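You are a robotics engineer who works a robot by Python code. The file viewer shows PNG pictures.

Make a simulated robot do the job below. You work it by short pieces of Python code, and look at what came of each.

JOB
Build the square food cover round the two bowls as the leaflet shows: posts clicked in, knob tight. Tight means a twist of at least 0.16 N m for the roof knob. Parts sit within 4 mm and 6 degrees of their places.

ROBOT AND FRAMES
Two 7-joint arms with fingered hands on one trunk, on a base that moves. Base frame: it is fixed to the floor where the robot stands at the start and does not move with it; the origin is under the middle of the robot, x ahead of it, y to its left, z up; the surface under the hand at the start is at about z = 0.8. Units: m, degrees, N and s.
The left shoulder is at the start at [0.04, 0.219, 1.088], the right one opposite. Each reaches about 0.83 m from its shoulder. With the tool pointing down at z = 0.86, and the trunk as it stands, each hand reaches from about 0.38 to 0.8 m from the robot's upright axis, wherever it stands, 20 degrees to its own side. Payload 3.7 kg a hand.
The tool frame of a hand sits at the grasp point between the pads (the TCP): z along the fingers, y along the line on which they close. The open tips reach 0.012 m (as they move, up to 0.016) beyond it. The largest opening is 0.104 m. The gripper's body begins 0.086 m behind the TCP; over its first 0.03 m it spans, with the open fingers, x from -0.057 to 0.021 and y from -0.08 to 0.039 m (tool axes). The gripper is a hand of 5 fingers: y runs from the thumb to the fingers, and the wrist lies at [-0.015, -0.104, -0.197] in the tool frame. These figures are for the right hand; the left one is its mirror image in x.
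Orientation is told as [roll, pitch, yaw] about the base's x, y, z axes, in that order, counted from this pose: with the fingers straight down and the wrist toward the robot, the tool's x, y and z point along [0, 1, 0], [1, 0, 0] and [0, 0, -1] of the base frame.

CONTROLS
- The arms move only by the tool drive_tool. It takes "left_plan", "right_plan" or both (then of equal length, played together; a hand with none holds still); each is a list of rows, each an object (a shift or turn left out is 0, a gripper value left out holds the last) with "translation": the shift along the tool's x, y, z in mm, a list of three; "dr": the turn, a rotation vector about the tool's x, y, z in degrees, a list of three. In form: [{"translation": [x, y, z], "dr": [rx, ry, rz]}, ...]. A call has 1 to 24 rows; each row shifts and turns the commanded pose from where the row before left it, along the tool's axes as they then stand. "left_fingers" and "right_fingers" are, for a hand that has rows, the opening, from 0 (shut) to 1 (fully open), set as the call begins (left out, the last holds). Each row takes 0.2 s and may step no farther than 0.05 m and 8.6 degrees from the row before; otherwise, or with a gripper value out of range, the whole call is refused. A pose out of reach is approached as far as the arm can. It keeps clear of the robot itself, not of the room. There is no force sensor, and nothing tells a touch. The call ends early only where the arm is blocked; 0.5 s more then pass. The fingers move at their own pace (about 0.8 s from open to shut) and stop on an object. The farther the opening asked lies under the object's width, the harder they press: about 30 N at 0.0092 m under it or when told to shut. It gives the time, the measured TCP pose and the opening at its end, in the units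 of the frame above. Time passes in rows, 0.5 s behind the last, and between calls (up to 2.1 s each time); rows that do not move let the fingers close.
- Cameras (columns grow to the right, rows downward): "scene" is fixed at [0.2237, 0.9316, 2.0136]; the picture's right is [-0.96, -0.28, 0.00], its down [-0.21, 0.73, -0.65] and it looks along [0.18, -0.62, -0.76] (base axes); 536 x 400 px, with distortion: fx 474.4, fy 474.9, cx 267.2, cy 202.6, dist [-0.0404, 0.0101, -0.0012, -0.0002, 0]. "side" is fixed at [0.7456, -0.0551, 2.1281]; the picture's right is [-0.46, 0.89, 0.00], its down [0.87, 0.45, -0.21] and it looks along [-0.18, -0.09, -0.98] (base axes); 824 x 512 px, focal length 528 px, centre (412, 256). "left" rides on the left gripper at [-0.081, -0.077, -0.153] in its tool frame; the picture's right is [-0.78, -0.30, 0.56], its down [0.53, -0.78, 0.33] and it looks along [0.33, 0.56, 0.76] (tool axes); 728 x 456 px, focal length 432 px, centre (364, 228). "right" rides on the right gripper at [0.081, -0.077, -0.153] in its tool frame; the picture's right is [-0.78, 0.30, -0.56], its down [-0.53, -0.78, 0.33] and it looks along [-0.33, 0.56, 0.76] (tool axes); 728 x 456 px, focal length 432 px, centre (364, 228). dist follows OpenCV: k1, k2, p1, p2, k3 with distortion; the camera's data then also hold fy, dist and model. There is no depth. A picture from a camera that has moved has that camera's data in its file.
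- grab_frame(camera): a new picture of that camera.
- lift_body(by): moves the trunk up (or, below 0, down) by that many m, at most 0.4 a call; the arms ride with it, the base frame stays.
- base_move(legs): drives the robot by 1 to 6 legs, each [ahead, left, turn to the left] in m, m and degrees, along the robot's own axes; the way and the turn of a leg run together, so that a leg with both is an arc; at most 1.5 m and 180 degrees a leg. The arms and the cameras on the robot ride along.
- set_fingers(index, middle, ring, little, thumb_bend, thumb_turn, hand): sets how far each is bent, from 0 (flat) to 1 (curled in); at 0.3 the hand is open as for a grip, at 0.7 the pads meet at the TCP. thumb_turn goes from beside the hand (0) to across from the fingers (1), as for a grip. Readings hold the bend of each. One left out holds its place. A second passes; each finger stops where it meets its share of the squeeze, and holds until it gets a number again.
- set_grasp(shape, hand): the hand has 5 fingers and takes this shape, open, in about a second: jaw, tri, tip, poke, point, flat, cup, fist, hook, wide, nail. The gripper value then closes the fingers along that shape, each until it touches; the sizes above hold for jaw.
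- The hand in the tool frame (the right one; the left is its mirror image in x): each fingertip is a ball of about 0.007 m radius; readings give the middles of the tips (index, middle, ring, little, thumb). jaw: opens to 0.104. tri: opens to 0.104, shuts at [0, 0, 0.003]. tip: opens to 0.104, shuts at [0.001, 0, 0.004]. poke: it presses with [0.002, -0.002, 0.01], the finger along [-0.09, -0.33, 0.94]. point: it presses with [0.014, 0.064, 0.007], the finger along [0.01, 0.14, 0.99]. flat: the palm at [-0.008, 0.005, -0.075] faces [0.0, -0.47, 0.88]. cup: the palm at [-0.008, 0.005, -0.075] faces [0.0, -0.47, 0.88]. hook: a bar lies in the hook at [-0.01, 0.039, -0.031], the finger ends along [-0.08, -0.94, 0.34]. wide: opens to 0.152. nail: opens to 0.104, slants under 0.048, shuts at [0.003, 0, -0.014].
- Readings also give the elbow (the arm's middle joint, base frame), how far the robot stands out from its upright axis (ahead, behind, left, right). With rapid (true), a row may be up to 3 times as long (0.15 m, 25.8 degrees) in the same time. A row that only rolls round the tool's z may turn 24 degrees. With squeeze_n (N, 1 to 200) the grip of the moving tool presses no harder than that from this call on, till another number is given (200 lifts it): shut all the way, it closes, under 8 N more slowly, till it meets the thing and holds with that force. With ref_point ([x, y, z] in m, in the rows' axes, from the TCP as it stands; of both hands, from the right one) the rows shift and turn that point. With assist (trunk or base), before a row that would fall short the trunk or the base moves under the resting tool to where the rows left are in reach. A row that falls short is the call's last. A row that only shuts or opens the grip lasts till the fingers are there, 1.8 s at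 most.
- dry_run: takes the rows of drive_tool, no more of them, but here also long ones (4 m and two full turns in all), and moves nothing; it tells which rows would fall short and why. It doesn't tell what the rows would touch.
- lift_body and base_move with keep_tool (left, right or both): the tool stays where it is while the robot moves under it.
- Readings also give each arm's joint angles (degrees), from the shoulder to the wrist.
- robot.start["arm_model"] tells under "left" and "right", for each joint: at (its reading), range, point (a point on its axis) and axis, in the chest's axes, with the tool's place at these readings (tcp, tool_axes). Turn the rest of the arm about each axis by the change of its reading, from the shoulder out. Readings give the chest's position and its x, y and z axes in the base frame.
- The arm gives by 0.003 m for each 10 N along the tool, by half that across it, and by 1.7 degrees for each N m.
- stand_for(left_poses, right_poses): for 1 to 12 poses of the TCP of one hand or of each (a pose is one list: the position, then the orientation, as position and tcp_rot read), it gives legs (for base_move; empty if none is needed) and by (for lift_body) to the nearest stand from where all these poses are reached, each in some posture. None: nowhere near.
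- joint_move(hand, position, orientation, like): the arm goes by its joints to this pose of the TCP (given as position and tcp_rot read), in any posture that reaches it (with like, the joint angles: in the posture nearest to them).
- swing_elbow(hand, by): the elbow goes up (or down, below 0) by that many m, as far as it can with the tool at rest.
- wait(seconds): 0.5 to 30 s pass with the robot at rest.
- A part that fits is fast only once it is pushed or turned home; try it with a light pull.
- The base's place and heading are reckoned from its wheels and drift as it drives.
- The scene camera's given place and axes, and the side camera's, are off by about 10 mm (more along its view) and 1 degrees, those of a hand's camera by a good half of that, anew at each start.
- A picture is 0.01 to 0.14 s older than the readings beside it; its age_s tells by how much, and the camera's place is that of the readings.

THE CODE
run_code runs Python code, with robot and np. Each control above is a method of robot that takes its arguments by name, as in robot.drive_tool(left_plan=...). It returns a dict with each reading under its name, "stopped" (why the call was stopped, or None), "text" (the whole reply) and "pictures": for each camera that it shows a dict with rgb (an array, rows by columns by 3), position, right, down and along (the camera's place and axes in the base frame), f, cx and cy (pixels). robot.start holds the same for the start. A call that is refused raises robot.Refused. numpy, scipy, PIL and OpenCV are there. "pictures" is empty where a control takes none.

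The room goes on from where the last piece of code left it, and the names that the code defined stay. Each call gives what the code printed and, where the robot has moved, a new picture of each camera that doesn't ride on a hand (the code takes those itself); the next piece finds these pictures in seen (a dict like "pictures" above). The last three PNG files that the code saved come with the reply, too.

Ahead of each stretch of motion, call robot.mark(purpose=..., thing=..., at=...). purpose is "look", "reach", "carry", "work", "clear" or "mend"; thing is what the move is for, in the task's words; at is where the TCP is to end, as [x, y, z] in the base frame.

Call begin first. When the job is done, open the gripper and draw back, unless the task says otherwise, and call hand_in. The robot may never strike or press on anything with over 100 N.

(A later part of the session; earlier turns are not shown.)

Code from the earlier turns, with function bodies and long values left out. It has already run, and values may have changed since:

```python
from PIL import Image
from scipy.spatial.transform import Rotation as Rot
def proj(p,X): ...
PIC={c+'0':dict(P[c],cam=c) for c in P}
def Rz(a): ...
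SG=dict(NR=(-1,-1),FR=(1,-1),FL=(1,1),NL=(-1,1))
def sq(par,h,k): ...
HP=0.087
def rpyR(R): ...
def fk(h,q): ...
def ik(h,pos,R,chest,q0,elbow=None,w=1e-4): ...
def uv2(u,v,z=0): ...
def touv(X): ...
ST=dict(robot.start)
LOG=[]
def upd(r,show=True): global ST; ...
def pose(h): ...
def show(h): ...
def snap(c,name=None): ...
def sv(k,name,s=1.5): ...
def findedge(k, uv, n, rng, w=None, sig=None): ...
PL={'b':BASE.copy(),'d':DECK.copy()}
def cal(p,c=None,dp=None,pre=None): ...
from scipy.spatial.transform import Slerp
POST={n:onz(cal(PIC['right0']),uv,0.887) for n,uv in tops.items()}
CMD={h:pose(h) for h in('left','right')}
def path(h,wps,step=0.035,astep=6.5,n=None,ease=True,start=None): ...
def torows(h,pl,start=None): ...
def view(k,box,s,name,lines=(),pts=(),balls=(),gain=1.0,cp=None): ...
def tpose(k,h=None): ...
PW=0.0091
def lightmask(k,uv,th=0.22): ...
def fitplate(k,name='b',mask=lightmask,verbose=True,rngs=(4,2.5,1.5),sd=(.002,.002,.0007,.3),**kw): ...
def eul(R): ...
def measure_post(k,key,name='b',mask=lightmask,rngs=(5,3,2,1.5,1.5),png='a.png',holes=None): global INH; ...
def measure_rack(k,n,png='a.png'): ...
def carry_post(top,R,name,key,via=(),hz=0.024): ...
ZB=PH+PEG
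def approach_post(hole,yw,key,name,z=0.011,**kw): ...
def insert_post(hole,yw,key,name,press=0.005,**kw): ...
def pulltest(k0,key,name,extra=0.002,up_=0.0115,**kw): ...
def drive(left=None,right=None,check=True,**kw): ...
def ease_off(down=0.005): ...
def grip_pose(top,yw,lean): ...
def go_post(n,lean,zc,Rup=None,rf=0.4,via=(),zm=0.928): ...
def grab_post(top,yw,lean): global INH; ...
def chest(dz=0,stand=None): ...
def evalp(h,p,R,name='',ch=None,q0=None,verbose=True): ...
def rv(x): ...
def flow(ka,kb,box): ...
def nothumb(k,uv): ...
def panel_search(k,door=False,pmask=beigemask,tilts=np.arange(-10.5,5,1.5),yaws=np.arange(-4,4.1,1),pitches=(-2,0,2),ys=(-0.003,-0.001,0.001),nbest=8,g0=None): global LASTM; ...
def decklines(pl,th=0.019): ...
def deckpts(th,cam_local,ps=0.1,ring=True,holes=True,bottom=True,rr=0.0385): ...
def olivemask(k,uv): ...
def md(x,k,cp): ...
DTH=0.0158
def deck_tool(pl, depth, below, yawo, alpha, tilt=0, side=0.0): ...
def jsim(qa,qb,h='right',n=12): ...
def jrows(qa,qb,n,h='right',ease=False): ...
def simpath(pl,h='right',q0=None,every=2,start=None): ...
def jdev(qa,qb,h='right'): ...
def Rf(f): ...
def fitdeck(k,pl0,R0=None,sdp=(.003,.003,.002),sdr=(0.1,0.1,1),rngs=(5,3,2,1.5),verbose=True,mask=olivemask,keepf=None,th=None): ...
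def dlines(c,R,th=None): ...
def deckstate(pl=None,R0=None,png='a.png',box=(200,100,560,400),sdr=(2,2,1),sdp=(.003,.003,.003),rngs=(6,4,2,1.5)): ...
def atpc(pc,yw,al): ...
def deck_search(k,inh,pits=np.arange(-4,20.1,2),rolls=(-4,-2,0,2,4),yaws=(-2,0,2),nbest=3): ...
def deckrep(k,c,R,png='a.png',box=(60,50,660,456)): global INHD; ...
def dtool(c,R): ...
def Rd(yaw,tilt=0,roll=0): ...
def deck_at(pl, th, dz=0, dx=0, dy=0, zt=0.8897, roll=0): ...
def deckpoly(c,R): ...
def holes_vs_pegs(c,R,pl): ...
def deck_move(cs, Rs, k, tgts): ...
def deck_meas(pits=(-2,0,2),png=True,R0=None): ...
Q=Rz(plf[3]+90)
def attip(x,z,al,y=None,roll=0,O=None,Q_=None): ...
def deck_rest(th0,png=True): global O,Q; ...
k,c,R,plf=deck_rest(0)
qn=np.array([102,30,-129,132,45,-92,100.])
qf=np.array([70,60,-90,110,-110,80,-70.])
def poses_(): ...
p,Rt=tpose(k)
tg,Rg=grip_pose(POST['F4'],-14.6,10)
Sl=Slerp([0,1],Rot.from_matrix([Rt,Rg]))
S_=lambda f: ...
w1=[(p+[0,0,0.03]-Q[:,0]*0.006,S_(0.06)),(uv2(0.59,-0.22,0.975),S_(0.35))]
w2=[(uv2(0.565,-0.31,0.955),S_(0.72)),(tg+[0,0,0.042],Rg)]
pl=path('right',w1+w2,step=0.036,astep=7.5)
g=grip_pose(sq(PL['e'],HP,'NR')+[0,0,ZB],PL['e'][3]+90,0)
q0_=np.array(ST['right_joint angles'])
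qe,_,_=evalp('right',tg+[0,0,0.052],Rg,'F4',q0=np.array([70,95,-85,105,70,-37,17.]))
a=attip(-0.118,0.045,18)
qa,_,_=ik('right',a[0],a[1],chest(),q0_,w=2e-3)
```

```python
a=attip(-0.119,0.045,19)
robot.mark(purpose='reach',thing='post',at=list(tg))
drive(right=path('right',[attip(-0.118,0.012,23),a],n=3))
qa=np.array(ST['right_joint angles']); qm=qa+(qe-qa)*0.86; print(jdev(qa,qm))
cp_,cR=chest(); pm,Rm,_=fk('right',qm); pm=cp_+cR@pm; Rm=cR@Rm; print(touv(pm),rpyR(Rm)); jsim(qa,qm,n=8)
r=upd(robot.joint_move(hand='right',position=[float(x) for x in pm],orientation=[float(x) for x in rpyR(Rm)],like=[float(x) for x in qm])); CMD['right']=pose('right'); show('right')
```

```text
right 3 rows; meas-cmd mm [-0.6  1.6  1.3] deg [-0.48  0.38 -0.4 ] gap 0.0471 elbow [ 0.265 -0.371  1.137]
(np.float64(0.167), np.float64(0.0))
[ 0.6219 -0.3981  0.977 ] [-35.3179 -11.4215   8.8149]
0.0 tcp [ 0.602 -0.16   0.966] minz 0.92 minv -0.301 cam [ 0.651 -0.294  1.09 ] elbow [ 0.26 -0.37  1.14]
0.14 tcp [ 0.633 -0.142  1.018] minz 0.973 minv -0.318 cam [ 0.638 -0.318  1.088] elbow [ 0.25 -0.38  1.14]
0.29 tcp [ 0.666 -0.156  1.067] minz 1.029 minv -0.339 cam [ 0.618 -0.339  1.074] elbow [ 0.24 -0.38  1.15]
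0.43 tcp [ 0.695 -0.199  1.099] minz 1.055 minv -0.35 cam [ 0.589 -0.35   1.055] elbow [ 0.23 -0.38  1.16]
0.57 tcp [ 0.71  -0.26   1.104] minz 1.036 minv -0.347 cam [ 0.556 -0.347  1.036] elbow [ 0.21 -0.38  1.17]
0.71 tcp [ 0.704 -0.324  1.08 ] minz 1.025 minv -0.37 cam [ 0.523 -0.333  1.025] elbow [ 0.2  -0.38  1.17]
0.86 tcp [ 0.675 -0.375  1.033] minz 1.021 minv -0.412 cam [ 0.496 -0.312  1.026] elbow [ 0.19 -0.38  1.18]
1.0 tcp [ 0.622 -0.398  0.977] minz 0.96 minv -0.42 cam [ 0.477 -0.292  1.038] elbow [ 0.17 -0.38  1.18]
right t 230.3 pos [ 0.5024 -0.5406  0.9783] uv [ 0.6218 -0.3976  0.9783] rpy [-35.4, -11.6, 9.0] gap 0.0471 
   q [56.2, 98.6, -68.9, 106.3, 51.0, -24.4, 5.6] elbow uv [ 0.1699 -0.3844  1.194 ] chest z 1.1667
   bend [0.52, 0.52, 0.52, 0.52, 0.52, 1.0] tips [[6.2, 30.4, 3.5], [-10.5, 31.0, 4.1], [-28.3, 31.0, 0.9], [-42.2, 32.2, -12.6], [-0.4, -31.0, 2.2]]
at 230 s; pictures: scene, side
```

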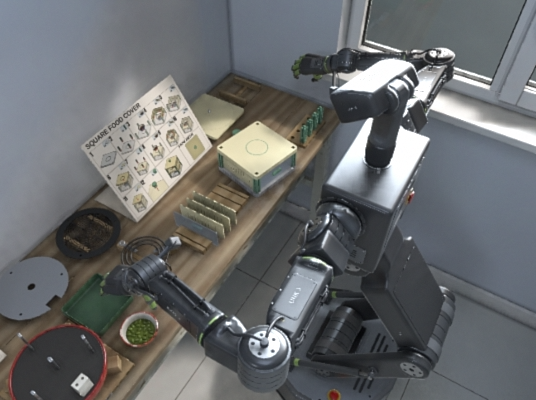

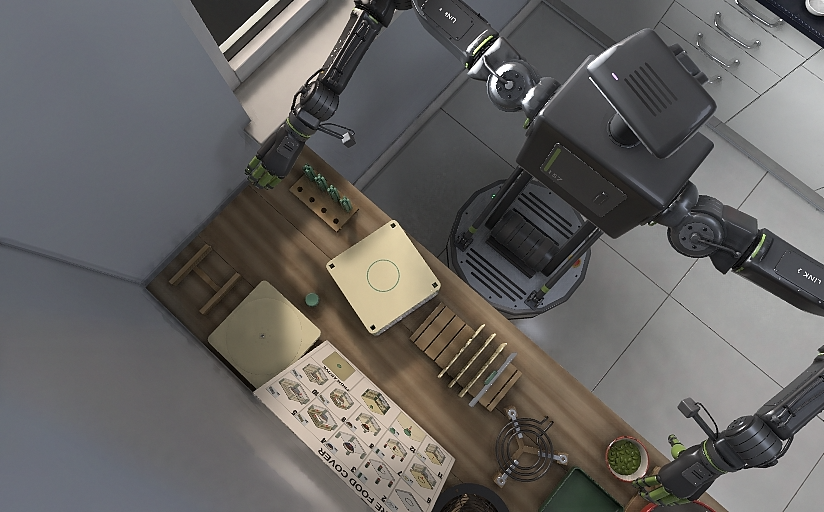

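```python
r=upd(robot.set_grasp(shape='tip',hand='right')); CMD['right']=tpose(snap('right'))
p,Rt=CMD['right']; hv=tg+[0,0,0.042]
Sl=Slerp([0,1],Rot.from_matrix([Rt,Rg]))
pl=path('right',[(0.35*p+0.65*hv+[0,0,0.008],Sl(0.65).as_matrix()),(hv,Rg)],step=0.03,astep=7); simpath(pl)
drive(right=pl,rf=0.4,squeeze_n=12); show('right')
k=snap('right'); top,yw=measure_rack(k,'F4'); sv(k,'b.png',1.5)
```

```text
0 e 0.0 [ 56  99 -68 106  55 -27   6] tcp [ 0.613 -0.398  0.974] minz 0.957 cam [ 0.475 -0.289  1.044] wrist [ 0.45 -0.36  1.13] elbow [ 0.17 -0.38  1.19]
2 e 0.0 [ 55 100 -69 108  63 -34  11] tcp [ 0.579 -0.392  0.95 ] minz 0.936 cam [ 0.469 -0.279  1.055] wrist [ 0.45 -0.36  1.13] elbow [ 0.16 -0.38  1.2 ]
4 e 0.0 [ 54 101 -71 107  70 -37  15] tcp [ 0.549 -0.387  0.919] minz 0.909 cam [ 0.466 -0.278  1.051] wrist [ 0.44 -0.36  1.11] elbow [ 0.16 -0.38  1.2 ]
5 e 0.0 [ 54 101 -71 107  71 -37  16] tcp [ 0.543 -0.386  0.912] minz 0.902 cam [ 0.466 -0.279  1.049] wrist [ 0.44 -0.37  1.11] elbow [ 0.16 -0.38  1.2 ]
right 6 rows; meas-cmd mm [-0.2  2.2 -0.4] deg [ 0.1   0.39 -0.4 ] gap 0.0422 elbow [ 0.162 -0.383  1.201]
right t 234.0 pos [ 0.429  -0.5072  0.9116] uv [ 0.5423 -0.3836  0.9116] rpy [-10.0, 0.4, -15.0] gap 0.0422 
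   q [52.9, 101.3, -70.0, 107.8, 70.4, -38.4, 17.6] elbow uv [ 0.1617 -0.383   1.201 ] chest z 1.1667
   bend [0.53, 0.93, 0.95, 0.96, 0.53, 1.0] tips [[0.9, 27.5, 4.3], [-9.0, -4.6, -46.4], [-24.5, -7.1, -54.1], [-36.4, -8.1, -61.6], [-0.2, -28.1, 2.9]]
  post scores [106] [0.0001 0.0003 0.0004 0.1382 0.0748 0.2782]
  post in tool [ 8.3 -0.5 21.6] vs map [-1.1  0.8 -0.7] [  0.21  -0.03 -15.25]
at 234 s; pictures: scene, side, a.png, b.png
```

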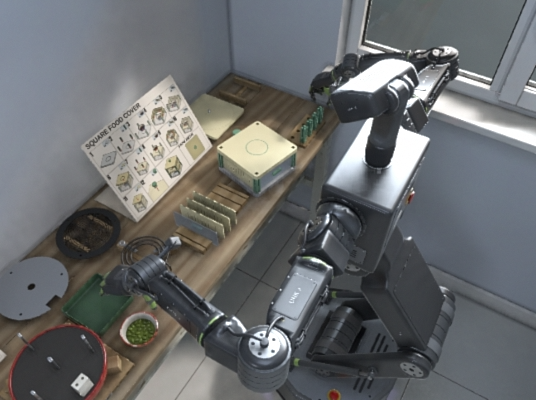

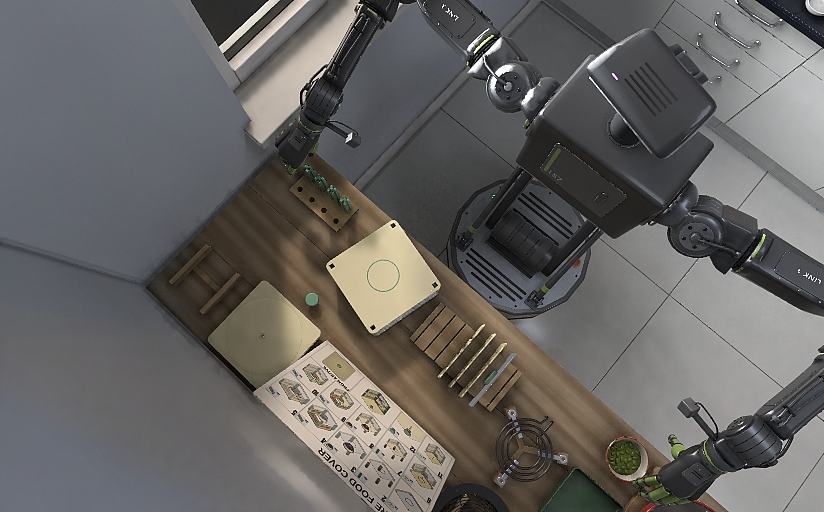

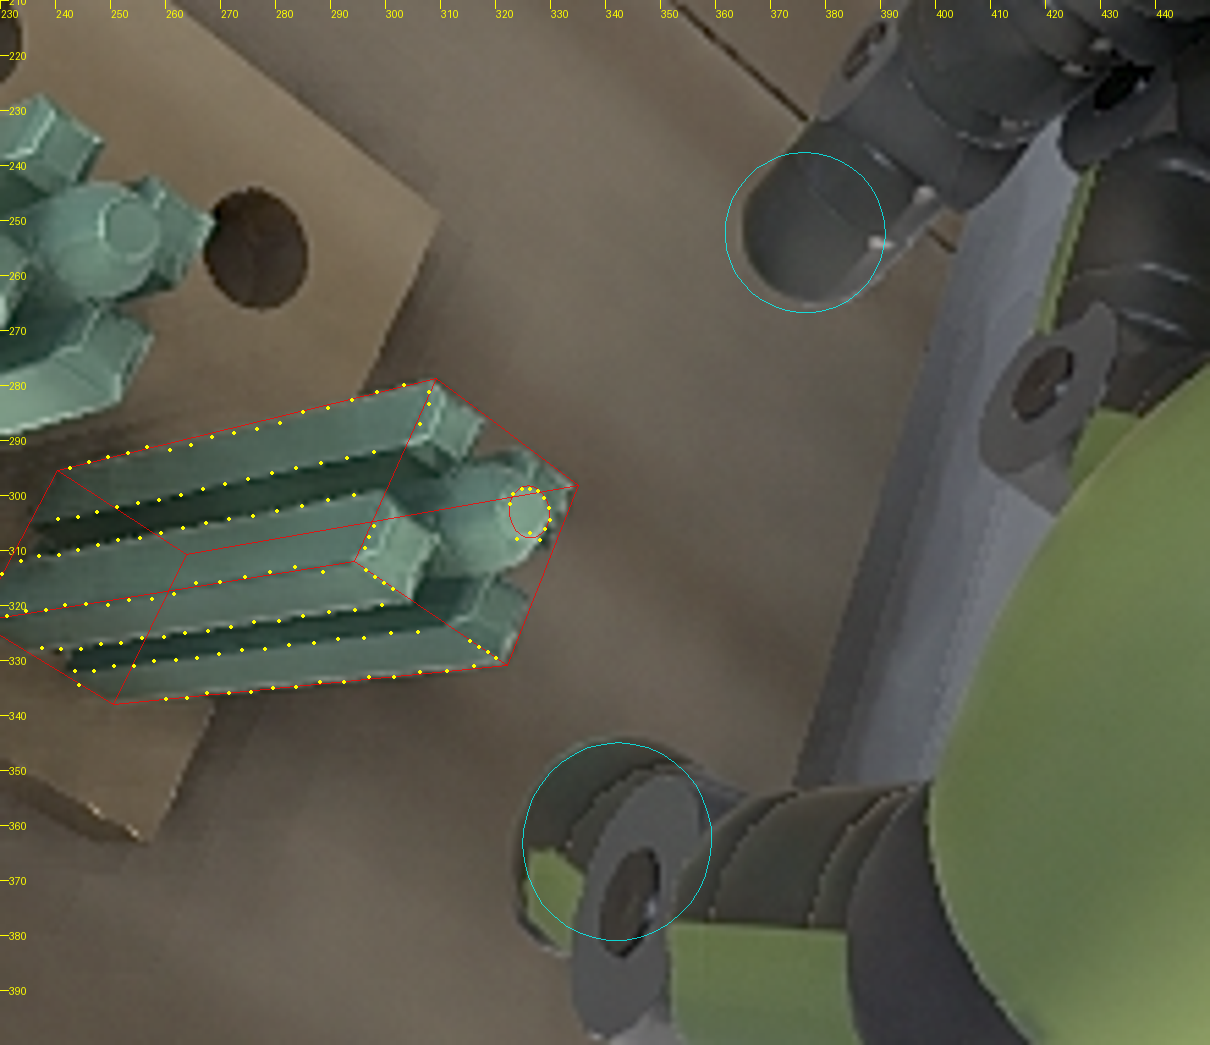

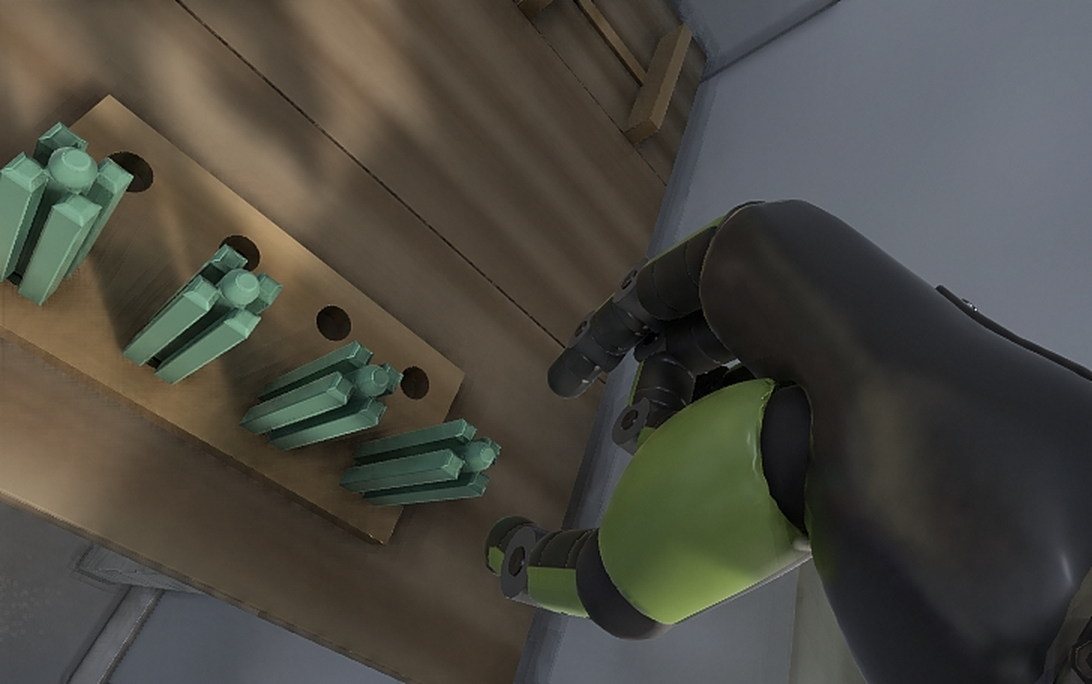

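```python
top,R=grab_post(top,yw,10); show('right')
```

```text
right 5 rows; meas-cmd mm [ 0.  -0.3 -0.4] deg [ 0.12  0.07 -0.05] gap 0.029 elbow [ 0.172 -0.384  1.19 ]
  post scores [103] [0.0001 0.0003 0.0003 0.1345 0.0752 0.2396]
  grip error [-0.7  0.4  0.3] [  0.11   0.06 -15.03]
right 2 rows; meas-cmd mm [-0.6  0.3 -1.4] deg [-0.09 -0.05  0.01] gap 0.0161 elbow [ 0.172 -0.386  1.189]
  post scores [103, 96, 92, 87, 81] [0.0002 0.0003 0.0004 0.1803 0.0935 0.2332]
  held: post in tool [  2.4   0.  -20.5] [ -1.58   0.32 -14.08]
  tip in post [ 12.2  -5.2 -23.1]
  tip in post [-15.3  -5.6 -22.2]
right t 237.0 pos [ 0.4281 -0.5086  0.8688] uv [ 0.5418 -0.3852  0.8688] rpy [-9.9, 0.0, -15.3] gap 0.0161 
   q [49.9, 98.8, -74.6, 105.7, 62.8, -31.8, 24.3] elbow uv [ 0.1724 -0.386   1.1889] chest z 1.1667
   bend [0.66, 0.97, 0.99, 1.0, 0.64, 1.0] tips [[0.8, 12.3, 3.1], [-9.5, -3.1, -53.2], [-25.2, -7.2, -61.2], [-35.8, -8.8, -67.8], [-0.4, -15.2, 2.3]]
at 237 s; pictures: scene, side, c.png
```

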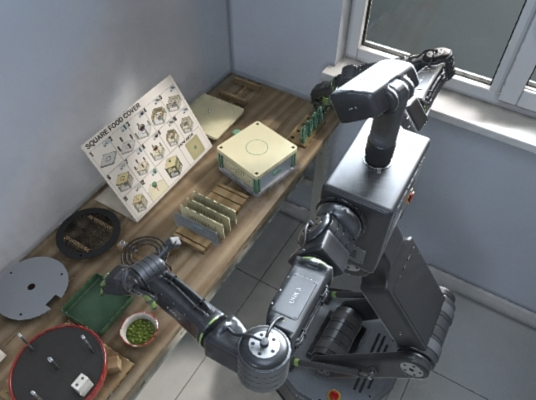

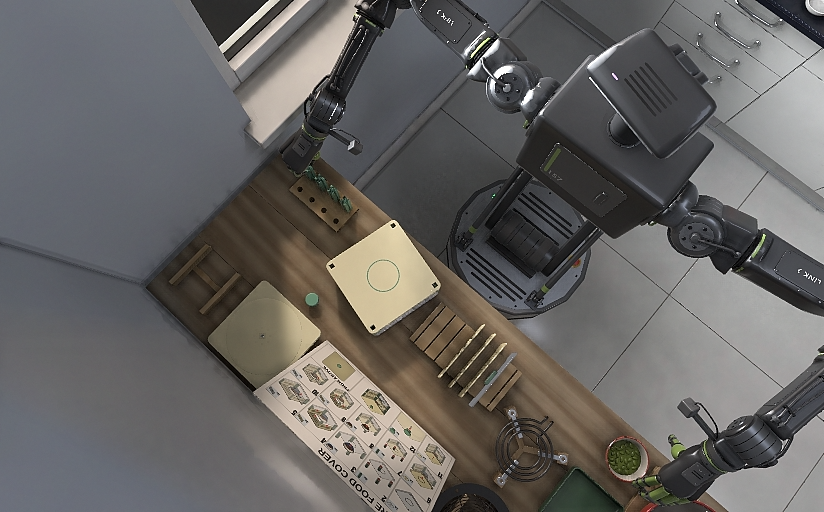

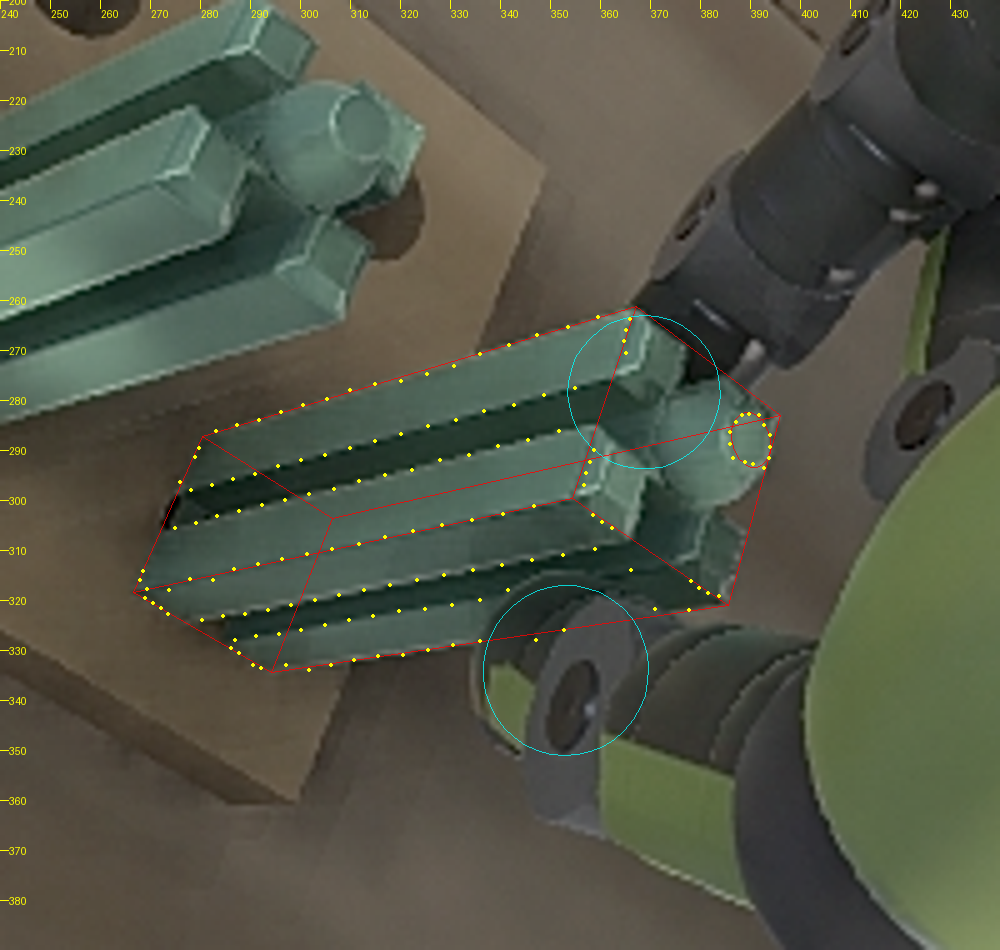

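```python
if '_fitplate' not in globals(): _fitplate=fitplate
FILLED=[]
def fitplate(k,name='b',mask=lightmask,verbose=True,rngs=(4,2.5,1.5),**kw):
    if name!='e': return _fitplate(k,name,mask=mask,verbose=verbose,rngs=rngs,**kw)
    ex_=list(FILLED)+[h for h in SG if h not in kw.get('holes',list(SG))]
    def kf(A,tag,U):
        ok=np.ones(len(A),bool)
        for h in ex_: ok&=~((tag=='hole')&(A[:,0]*SG[h][0]>0)&(A[:,1]*SG[h][1]>0))
        return ok
    c,R,sc=fitdeck(k,PL['e'],sdp=(.002,.002,.001),sdr=(.1,.1,.4),rngs=rngs,verbose=verbose,keepf=kf)
    return np.r_[c,eul(R)[2]]
k=carry_post(top,R,'e','FL',via=[(uv2(0.592,-0.368,0.945),-16),(uv2(0.645,-0.245,1.006),-21),(uv2(0.70,-0.07,1.012),-27)]); show('right')
hole,yw=measure_post(k,'FL','e'); sv(k,'b.png',1.5)
```

```text
right 18 rows; meas-cmd mm [-1.7 -0.3  1.5] deg [ 0.12 -0.2   0.3 ] gap 0.0156 elbow [ 0.474 -0.195  1.105]
right t 241.7 pos [ 0.7019 -0.1759  0.9878] uv [0.7236 0.0054 0.9878] rpy [-8.0, -0.3, -29.9] gap 0.0156 
   q [76.5, 27.3, -67.6, 92.9, 39.4, -101.4, 65.2] elbow uv [ 0.474  -0.1946  1.105 ] chest z 1.1671
   bend [0.65, 1.0, 1.0, 1.0, 0.64, 1.0] tips [[0.8, 12.3, 3.1], [-7.3, -2.2, -58.1], [-25.7, -4.3, -66.4], [-36.9, -4.5, -70.2], [-0.4, -15.2, 2.3]]
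  post scores [98, 97, 114, 112, 94] [0.0001 0.0004 0.0004 0.1554 0.0727 0.2702]
  in-hand bottom [12.8 -0.8 55.5] change [-0.5 -0.6  0.3] rot change [ 0.7 -0.9 -0. ]
  fit: n 91 used 67 inl 56 medres px 0.18
  deck d [ 0.3  1.6 -0.9] [ 0.13 -0.01  0.05] sd [0.07 0.18 0.34] [0.09 0.1  0.05] score 51
  bottom-hole mm [-2.43  0.17 24.56] tilt/yaw [-0.63  0.6   0.09]
at 242 s; pictures: scene, side, a.png, b.png
```

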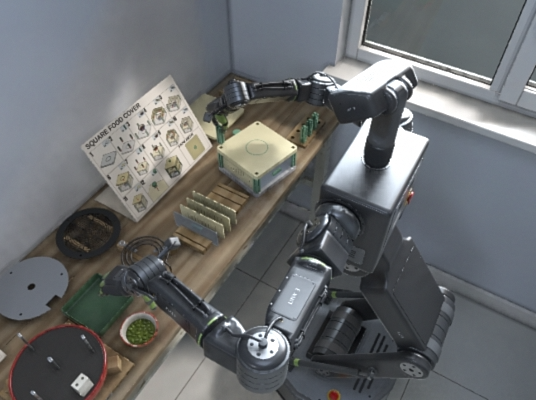

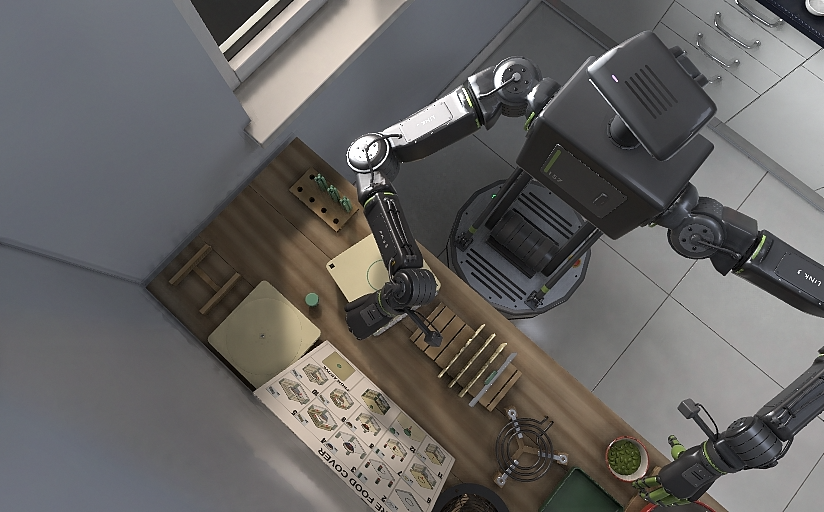

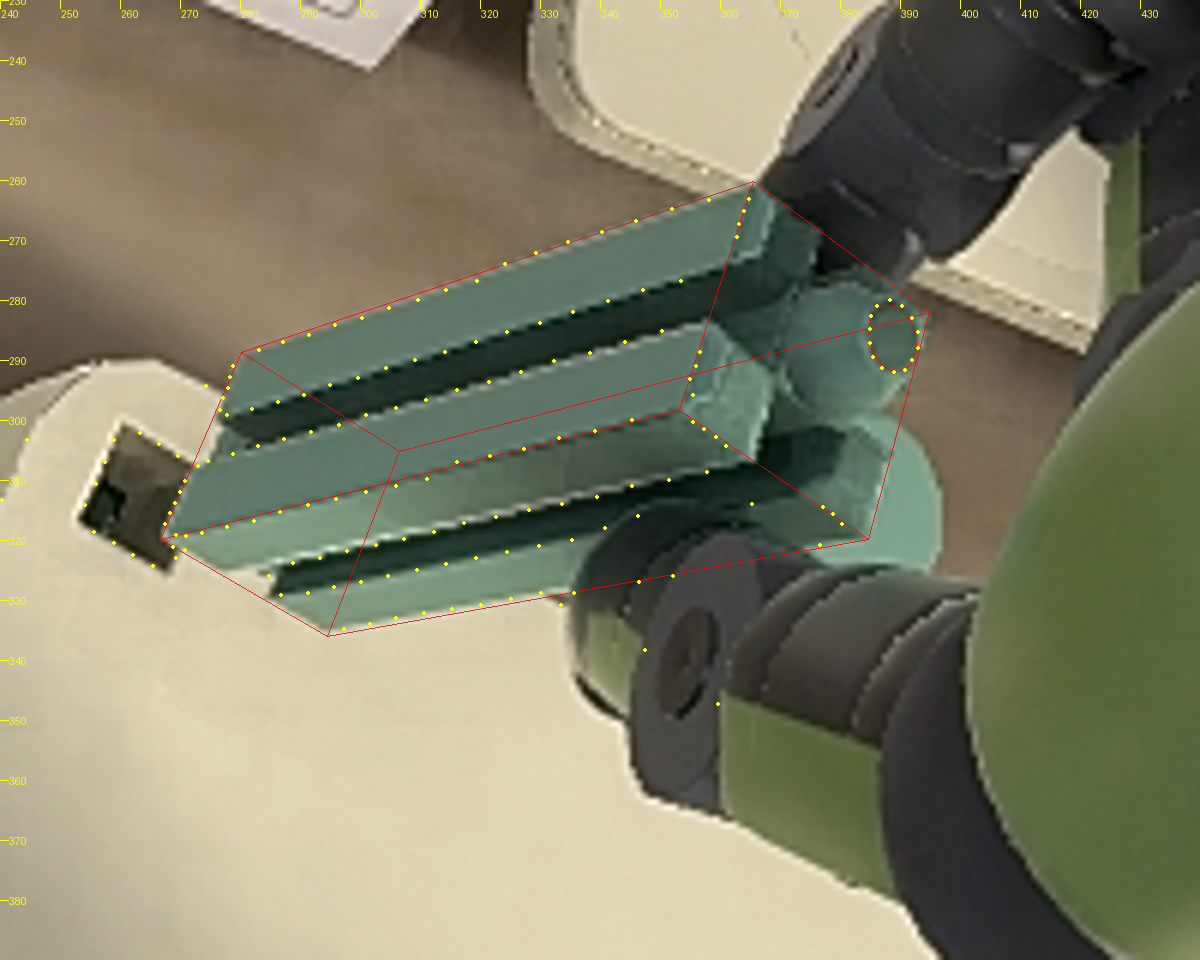

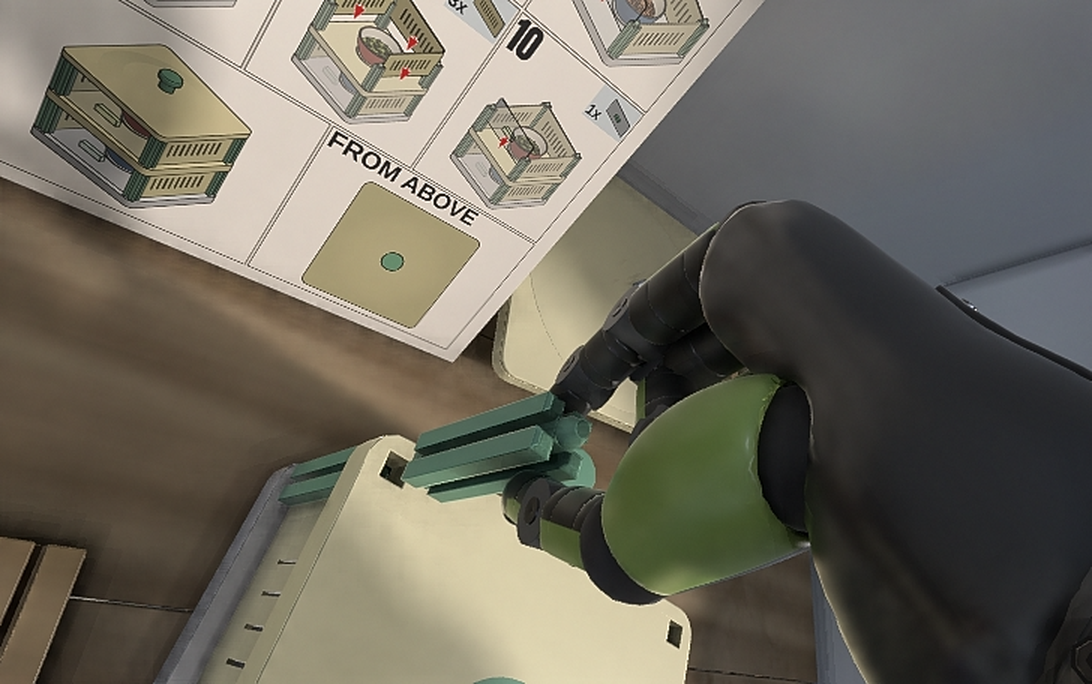

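```python
hole,yw=approach_post(hole,yw,'FL','e')
```

```text
right 4 rows; meas-cmd mm [-0.1  0.7 -0.2] deg [-0.29  0.51  0.08] gap 0.0156 elbow [ 0.471 -0.195  1.1  ]
  lag [ 0.8 -0.5  0.8]
  post scores [94, 105, 106, 94, 87] [0.0001 0.0004 0.0004 0.1639 0.0784 0.2654]
  in-hand bottom [12.8 -1.1 55.3] change [ 0.  -0.2 -0.2] rot change [ 0.2 -0.1  0.2]
  fit: n 89 used 58 inl 42 medres px 0.2
  deck d [0.9 0.6 1. ] [ 0.   -0.07  0.28] sd [0.1  0.19 0.34] [0.09 0.1  0.06] score 42
  bottom-hole mm [-0.3   0.01 10.  ] tilt/yaw [-0.48  0.38 -0.48]
at 243 s; pictures: scene, side, a.png
```

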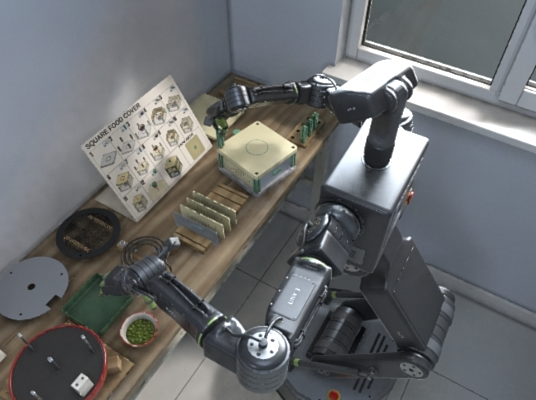

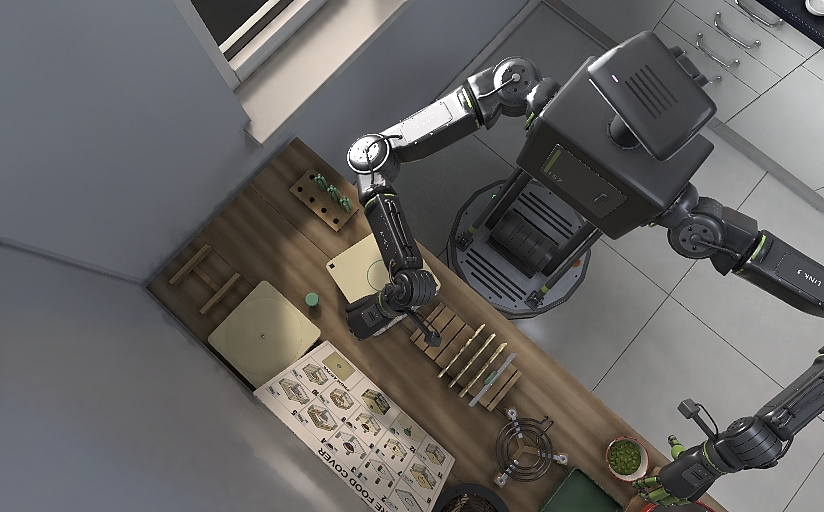

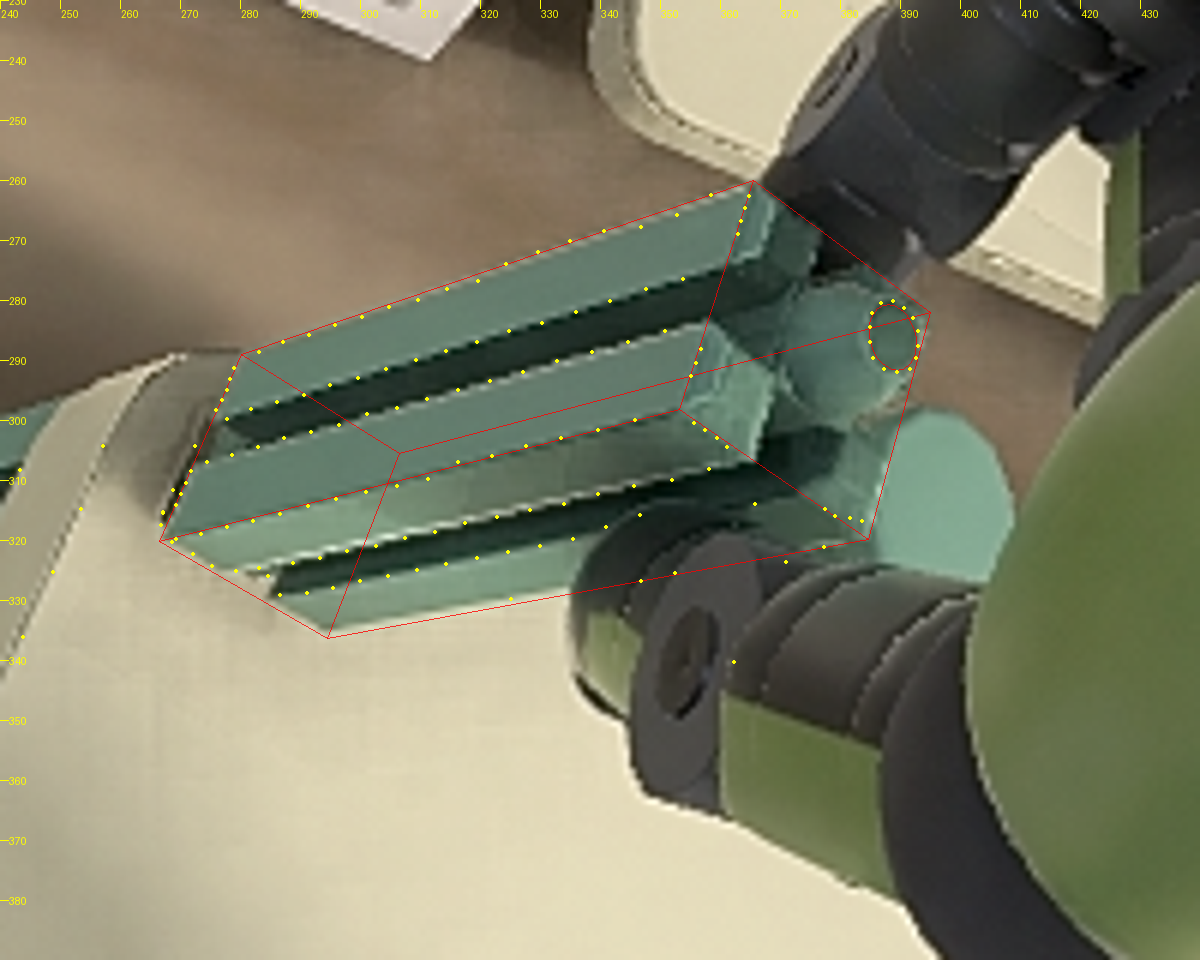

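```python
k0=insert_post(hole,yw,'FL','e',press=0.008,holes=('NR','FR','NL')); show('right')
```

```text
right 6 rows; meas-cmd mm [ 0.5 -0.6  4.5] deg [-0.09 -0.83  0.04] gap 0.0159 elbow [ 0.466 -0.202  1.097]
  lag [0.2 0.1 5. ]
  post scores [96, 105, 117, 99, 101] [0.0001 0.0004 0.0004 0.1649 0.075  0.2676]
  in-hand bottom [12.3 -1.3 54. ] change [-0.5 -0.3 -1.3] rot change [ 0.7 -0.1 -0.4]
  fit: n 71 used 49 inl 41 medres px 0.17
  deck d [ 0.8  1.3 -0. ] [ 0.06 -0.03  0.12] sd [0.26 0.19 0.33] [0.09 0.1  0.14] score 38
  bottom-hole mm [ 0.5  -0.57 -0.53] tilt/yaw [0.16 0.08 0.58]
right t 244.5 pos [ 0.7046 -0.1755  0.9598] uv [0.7261 0.0065 0.9598] rpy [-6.9, -1.8, -29.6] gap 0.0159 
   q [74.2, 28.7, -69.8, 93.9, 37.3, -97.1, 67.4] elbow uv [ 0.466  -0.2024  1.0969] chest z 1.1647
   bend [0.65, 1.0, 1.0, 1.0, 0.64, 1.0] tips [[0.8, 12.3, 3.1], [-7.3, -2.2, -58.1], [-25.7, -4.3, -66.4], [-36.9, -4.5, -70.2], [-0.4, -14.0, 1.3]]
at 245 s; pictures: scene, side, a.png
```

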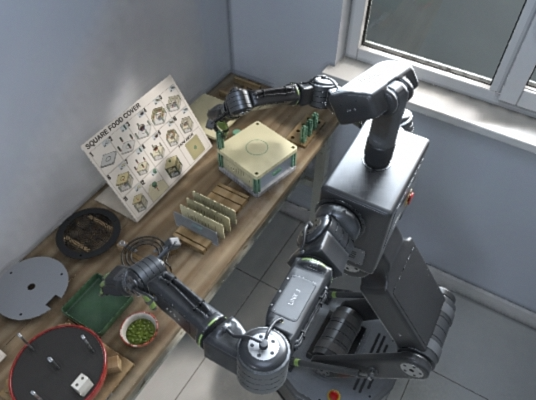

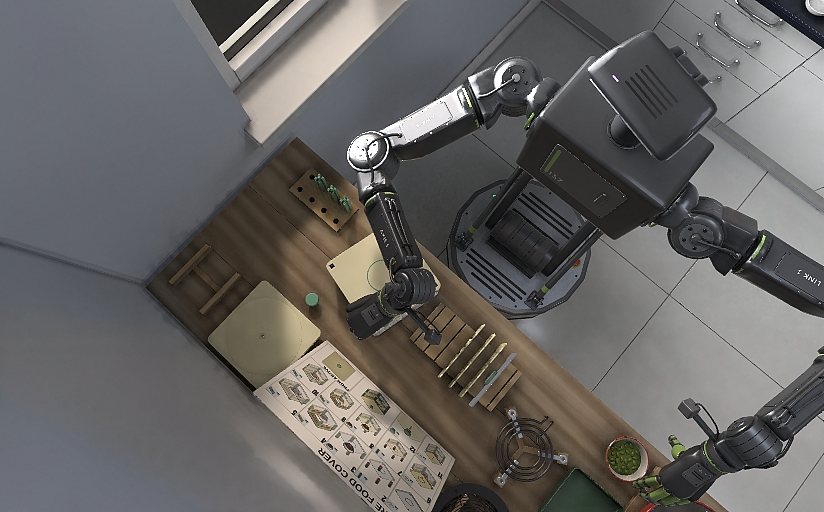

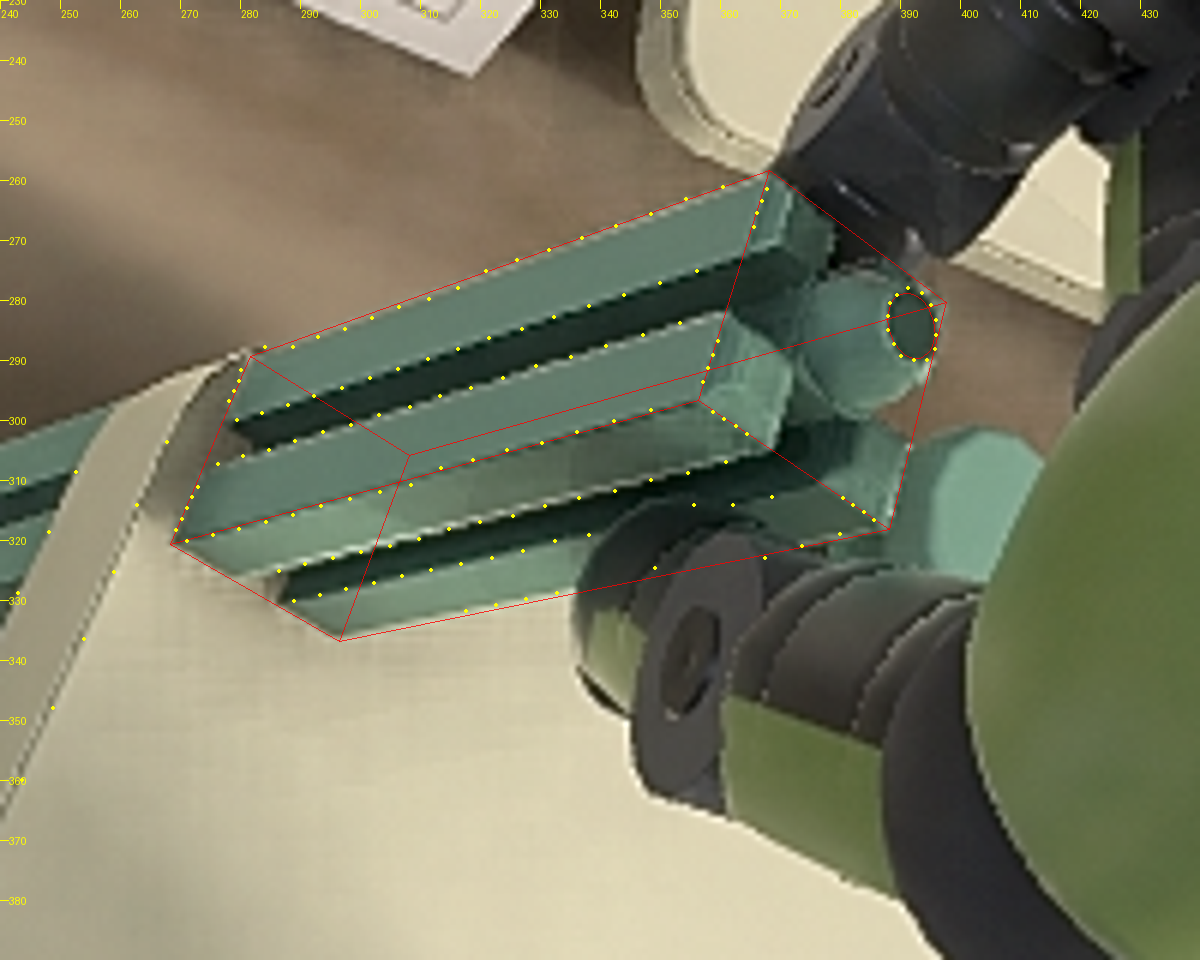

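```python
k1=pulltest(k0,'FL','e',extra=0.001,up_=0.011,holes=('NR','FR','NL'))
print('deck corner',flow(k0,k1,(235,290,285,370)),'post',flow(k0,k1,(290,275,350,325)),'lower post/plate',flow(k0,k1,(180,300,235,345)))
```

```text
right 5 rows; meas-cmd mm [-0.5  0.5 -3. ] deg [-0.02 -0.29  0.13] gap 0.0156 elbow [ 0.468 -0.202  1.095]
  hand rose mm [-0.5  0.2  2.7] lag [-0.4  0.3 -2.3]
  apparent gap, side, post z, plate shift: before (1.31, 0.92, 905.2, array([0.15, 0.08, 0.38]), array([0.3, 1.3])) after (0.2, 0.04, 907.0, array([0.17, 0.02, 0.31]), array([0.6, 1.4]))
deck corner (array([-1.8 , -1.05]), 0.992) post (array([-0.28, -0.46]), 0.987) lower post/plate (array([-1.38, -2.1 ]), 0.976)
at 246 s; pictures: scene, side, b.png
```

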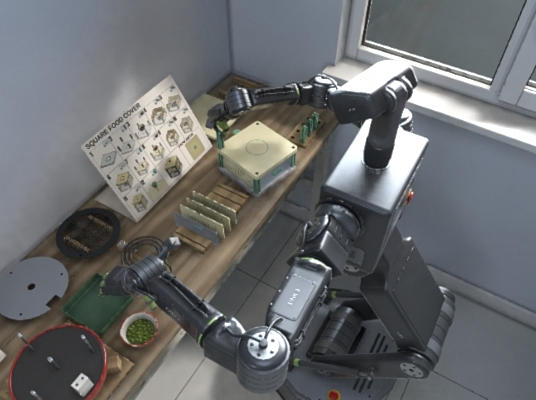

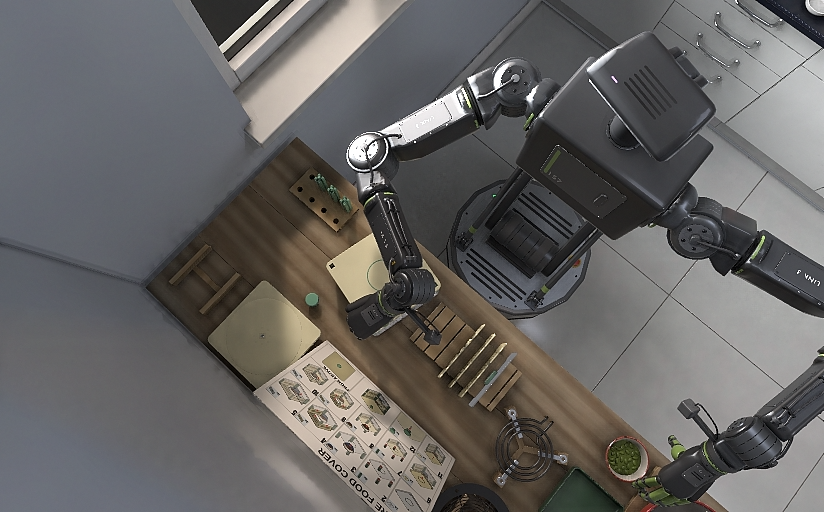

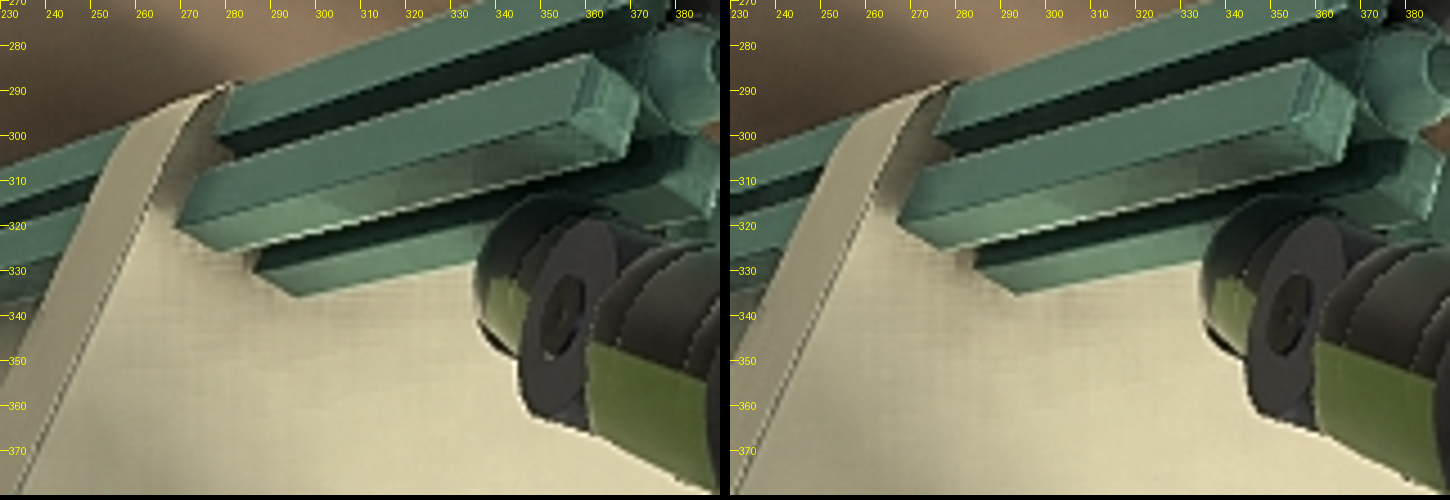

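```python
def footgap(k0,k1,key,name='e'):
    out=[]
    for kk in (k0,k1):
        cp=cal(PIC[kk]); pl=fitplate(kk,name,verbose=False,holes=tuple(h for h in SG if h!=key)); hole=sq(pl,HP,key); R_=Rz(pl[3]); cl=R_.T@(cp['position']-hole); sx,sy=np.sign(cl[:2])
        up_=proj(cp,hole+[0,0,0.001])-proj(cp,hole); res=[]
        for ax,s in ((0,sx),(1,sy)):
            e=np.eye(3)[ax]*s; t=np.eye(3)[1-ax]
            foot=np.array([hole+R_@(e*PW+t*q) for q in np.r_[np.linspace(-0.008,-0.0035,5),np.linspace(0.0035,0.008,5)]])
            def off(X):
                uv=proj(cp,X); d=proj(cp,X+1e-4*(R_@t))-uv; d/=np.linalg.norm(d,axis=1)[:,None]; n=np.c_[d[:,1],-d[:,0]]; dd,g=findedge(kk,uv,n,3); return np.median(dd/(n@up_)),np.median(g)
            a=off(foot); row=[round(a[0],2),round(a[1])]
            if SG[key][ax]*s>0:
                for zz in (0,-DTH):
                    b=off(np.array([hole+R_@(e*(0.1-HP)+t*(-SG[key][1-ax]*q))+[0,0,zz] for q in np.linspace(0.0,0.03,12)])); row+=[round(b[0],2),round(b[1])]
            res.append(row)
        print(kk,res)
footgap(k0,k1,'FL')
o=Image.new('RGB',(1400,800)); o.paste(view(k0,(240,280,300,345),11,None,gain=1.3),(0,0)); o.paste(view(k1,(240,280,300,345),11,None,gain=1.3),(700,0)); o.save('a.png')
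```

```text
right177 [[np.float64(1.65), 46], [np.float64(0.34), 10, np.float64(1.25), 31, np.float64(-0.16), 31]]
right178 [[np.float64(0.9), 45], [np.float64(0.37), 15, np.float64(1.46), 31, np.float64(-0.2), 31]]
at 246 s; pictures: a.png
```

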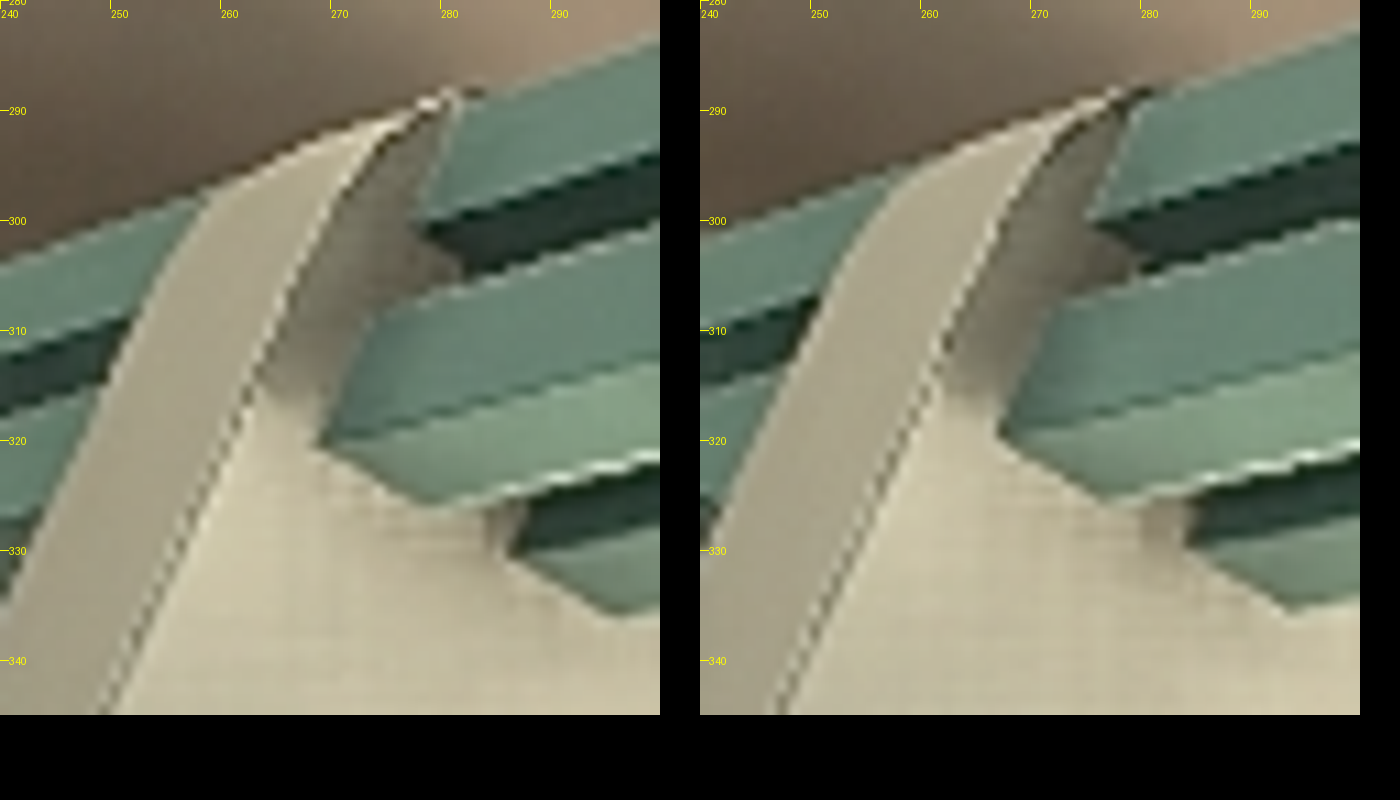

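```python
FILLED.append('FL'); ease_off(0.003)
k=go_post('F3',10,1.004,zm=0.94); top,yw=measure_rack(k,'F3'); show('right')
```

```text
right 2 rows; meas-cmd mm [-0.7  0.4 -0.5] deg [ 0.02 -0.43  0.13] gap 0.0157 elbow [ 0.467 -0.2    1.095]
right 1 rows; meas-cmd mm [-0.  -0.6 -0.8] deg [-0.02 -0.29  0.13] gap 0.0197 elbow [ 0.467 -0.202  1.093]
  tips [[  0.4  15.5   4.2]
 [  0.7 -16.2   2.5]]
right 14 rows; meas-cmd mm [ 0.8 -1.7 -2.4] deg [-0.13 -0.48 -0.  ] gap 0.0427 elbow [ 0.166 -0.383  1.194]
  post scores [108] [0.0001 0.0003 0.0004 0.1261 0.0736 0.2773]
  post in tool [ 9.3 -2.1 18.8] vs map [-0.9  0.2 -1. ] [  0.2   -0.03 -14.58]
right t 251.3 pos [ 0.4412 -0.4689  0.9096] uv [ 0.5445 -0.3435  0.9096] rpy [-10.0, -0.5, -14.6] gap 0.0427 
   q [52.0, 100.4, -69.0, 115.0, 61.3, -41.0, 29.3] elbow uv [ 0.166  -0.3829  1.1944] chest z 1.1647
   bend [0.54, 0.93, 0.95, 0.96, 0.52, 1.0] tips [[-0.1, 27.8, 4.3], [-8.0, -3.2, -47.2], [-24.8, -6.9, -55.9], [-36.2, -8.3, -62.0], [0.3, -29.1, 2.2]]
at 251 s; pictures: scene, side, a.png
```

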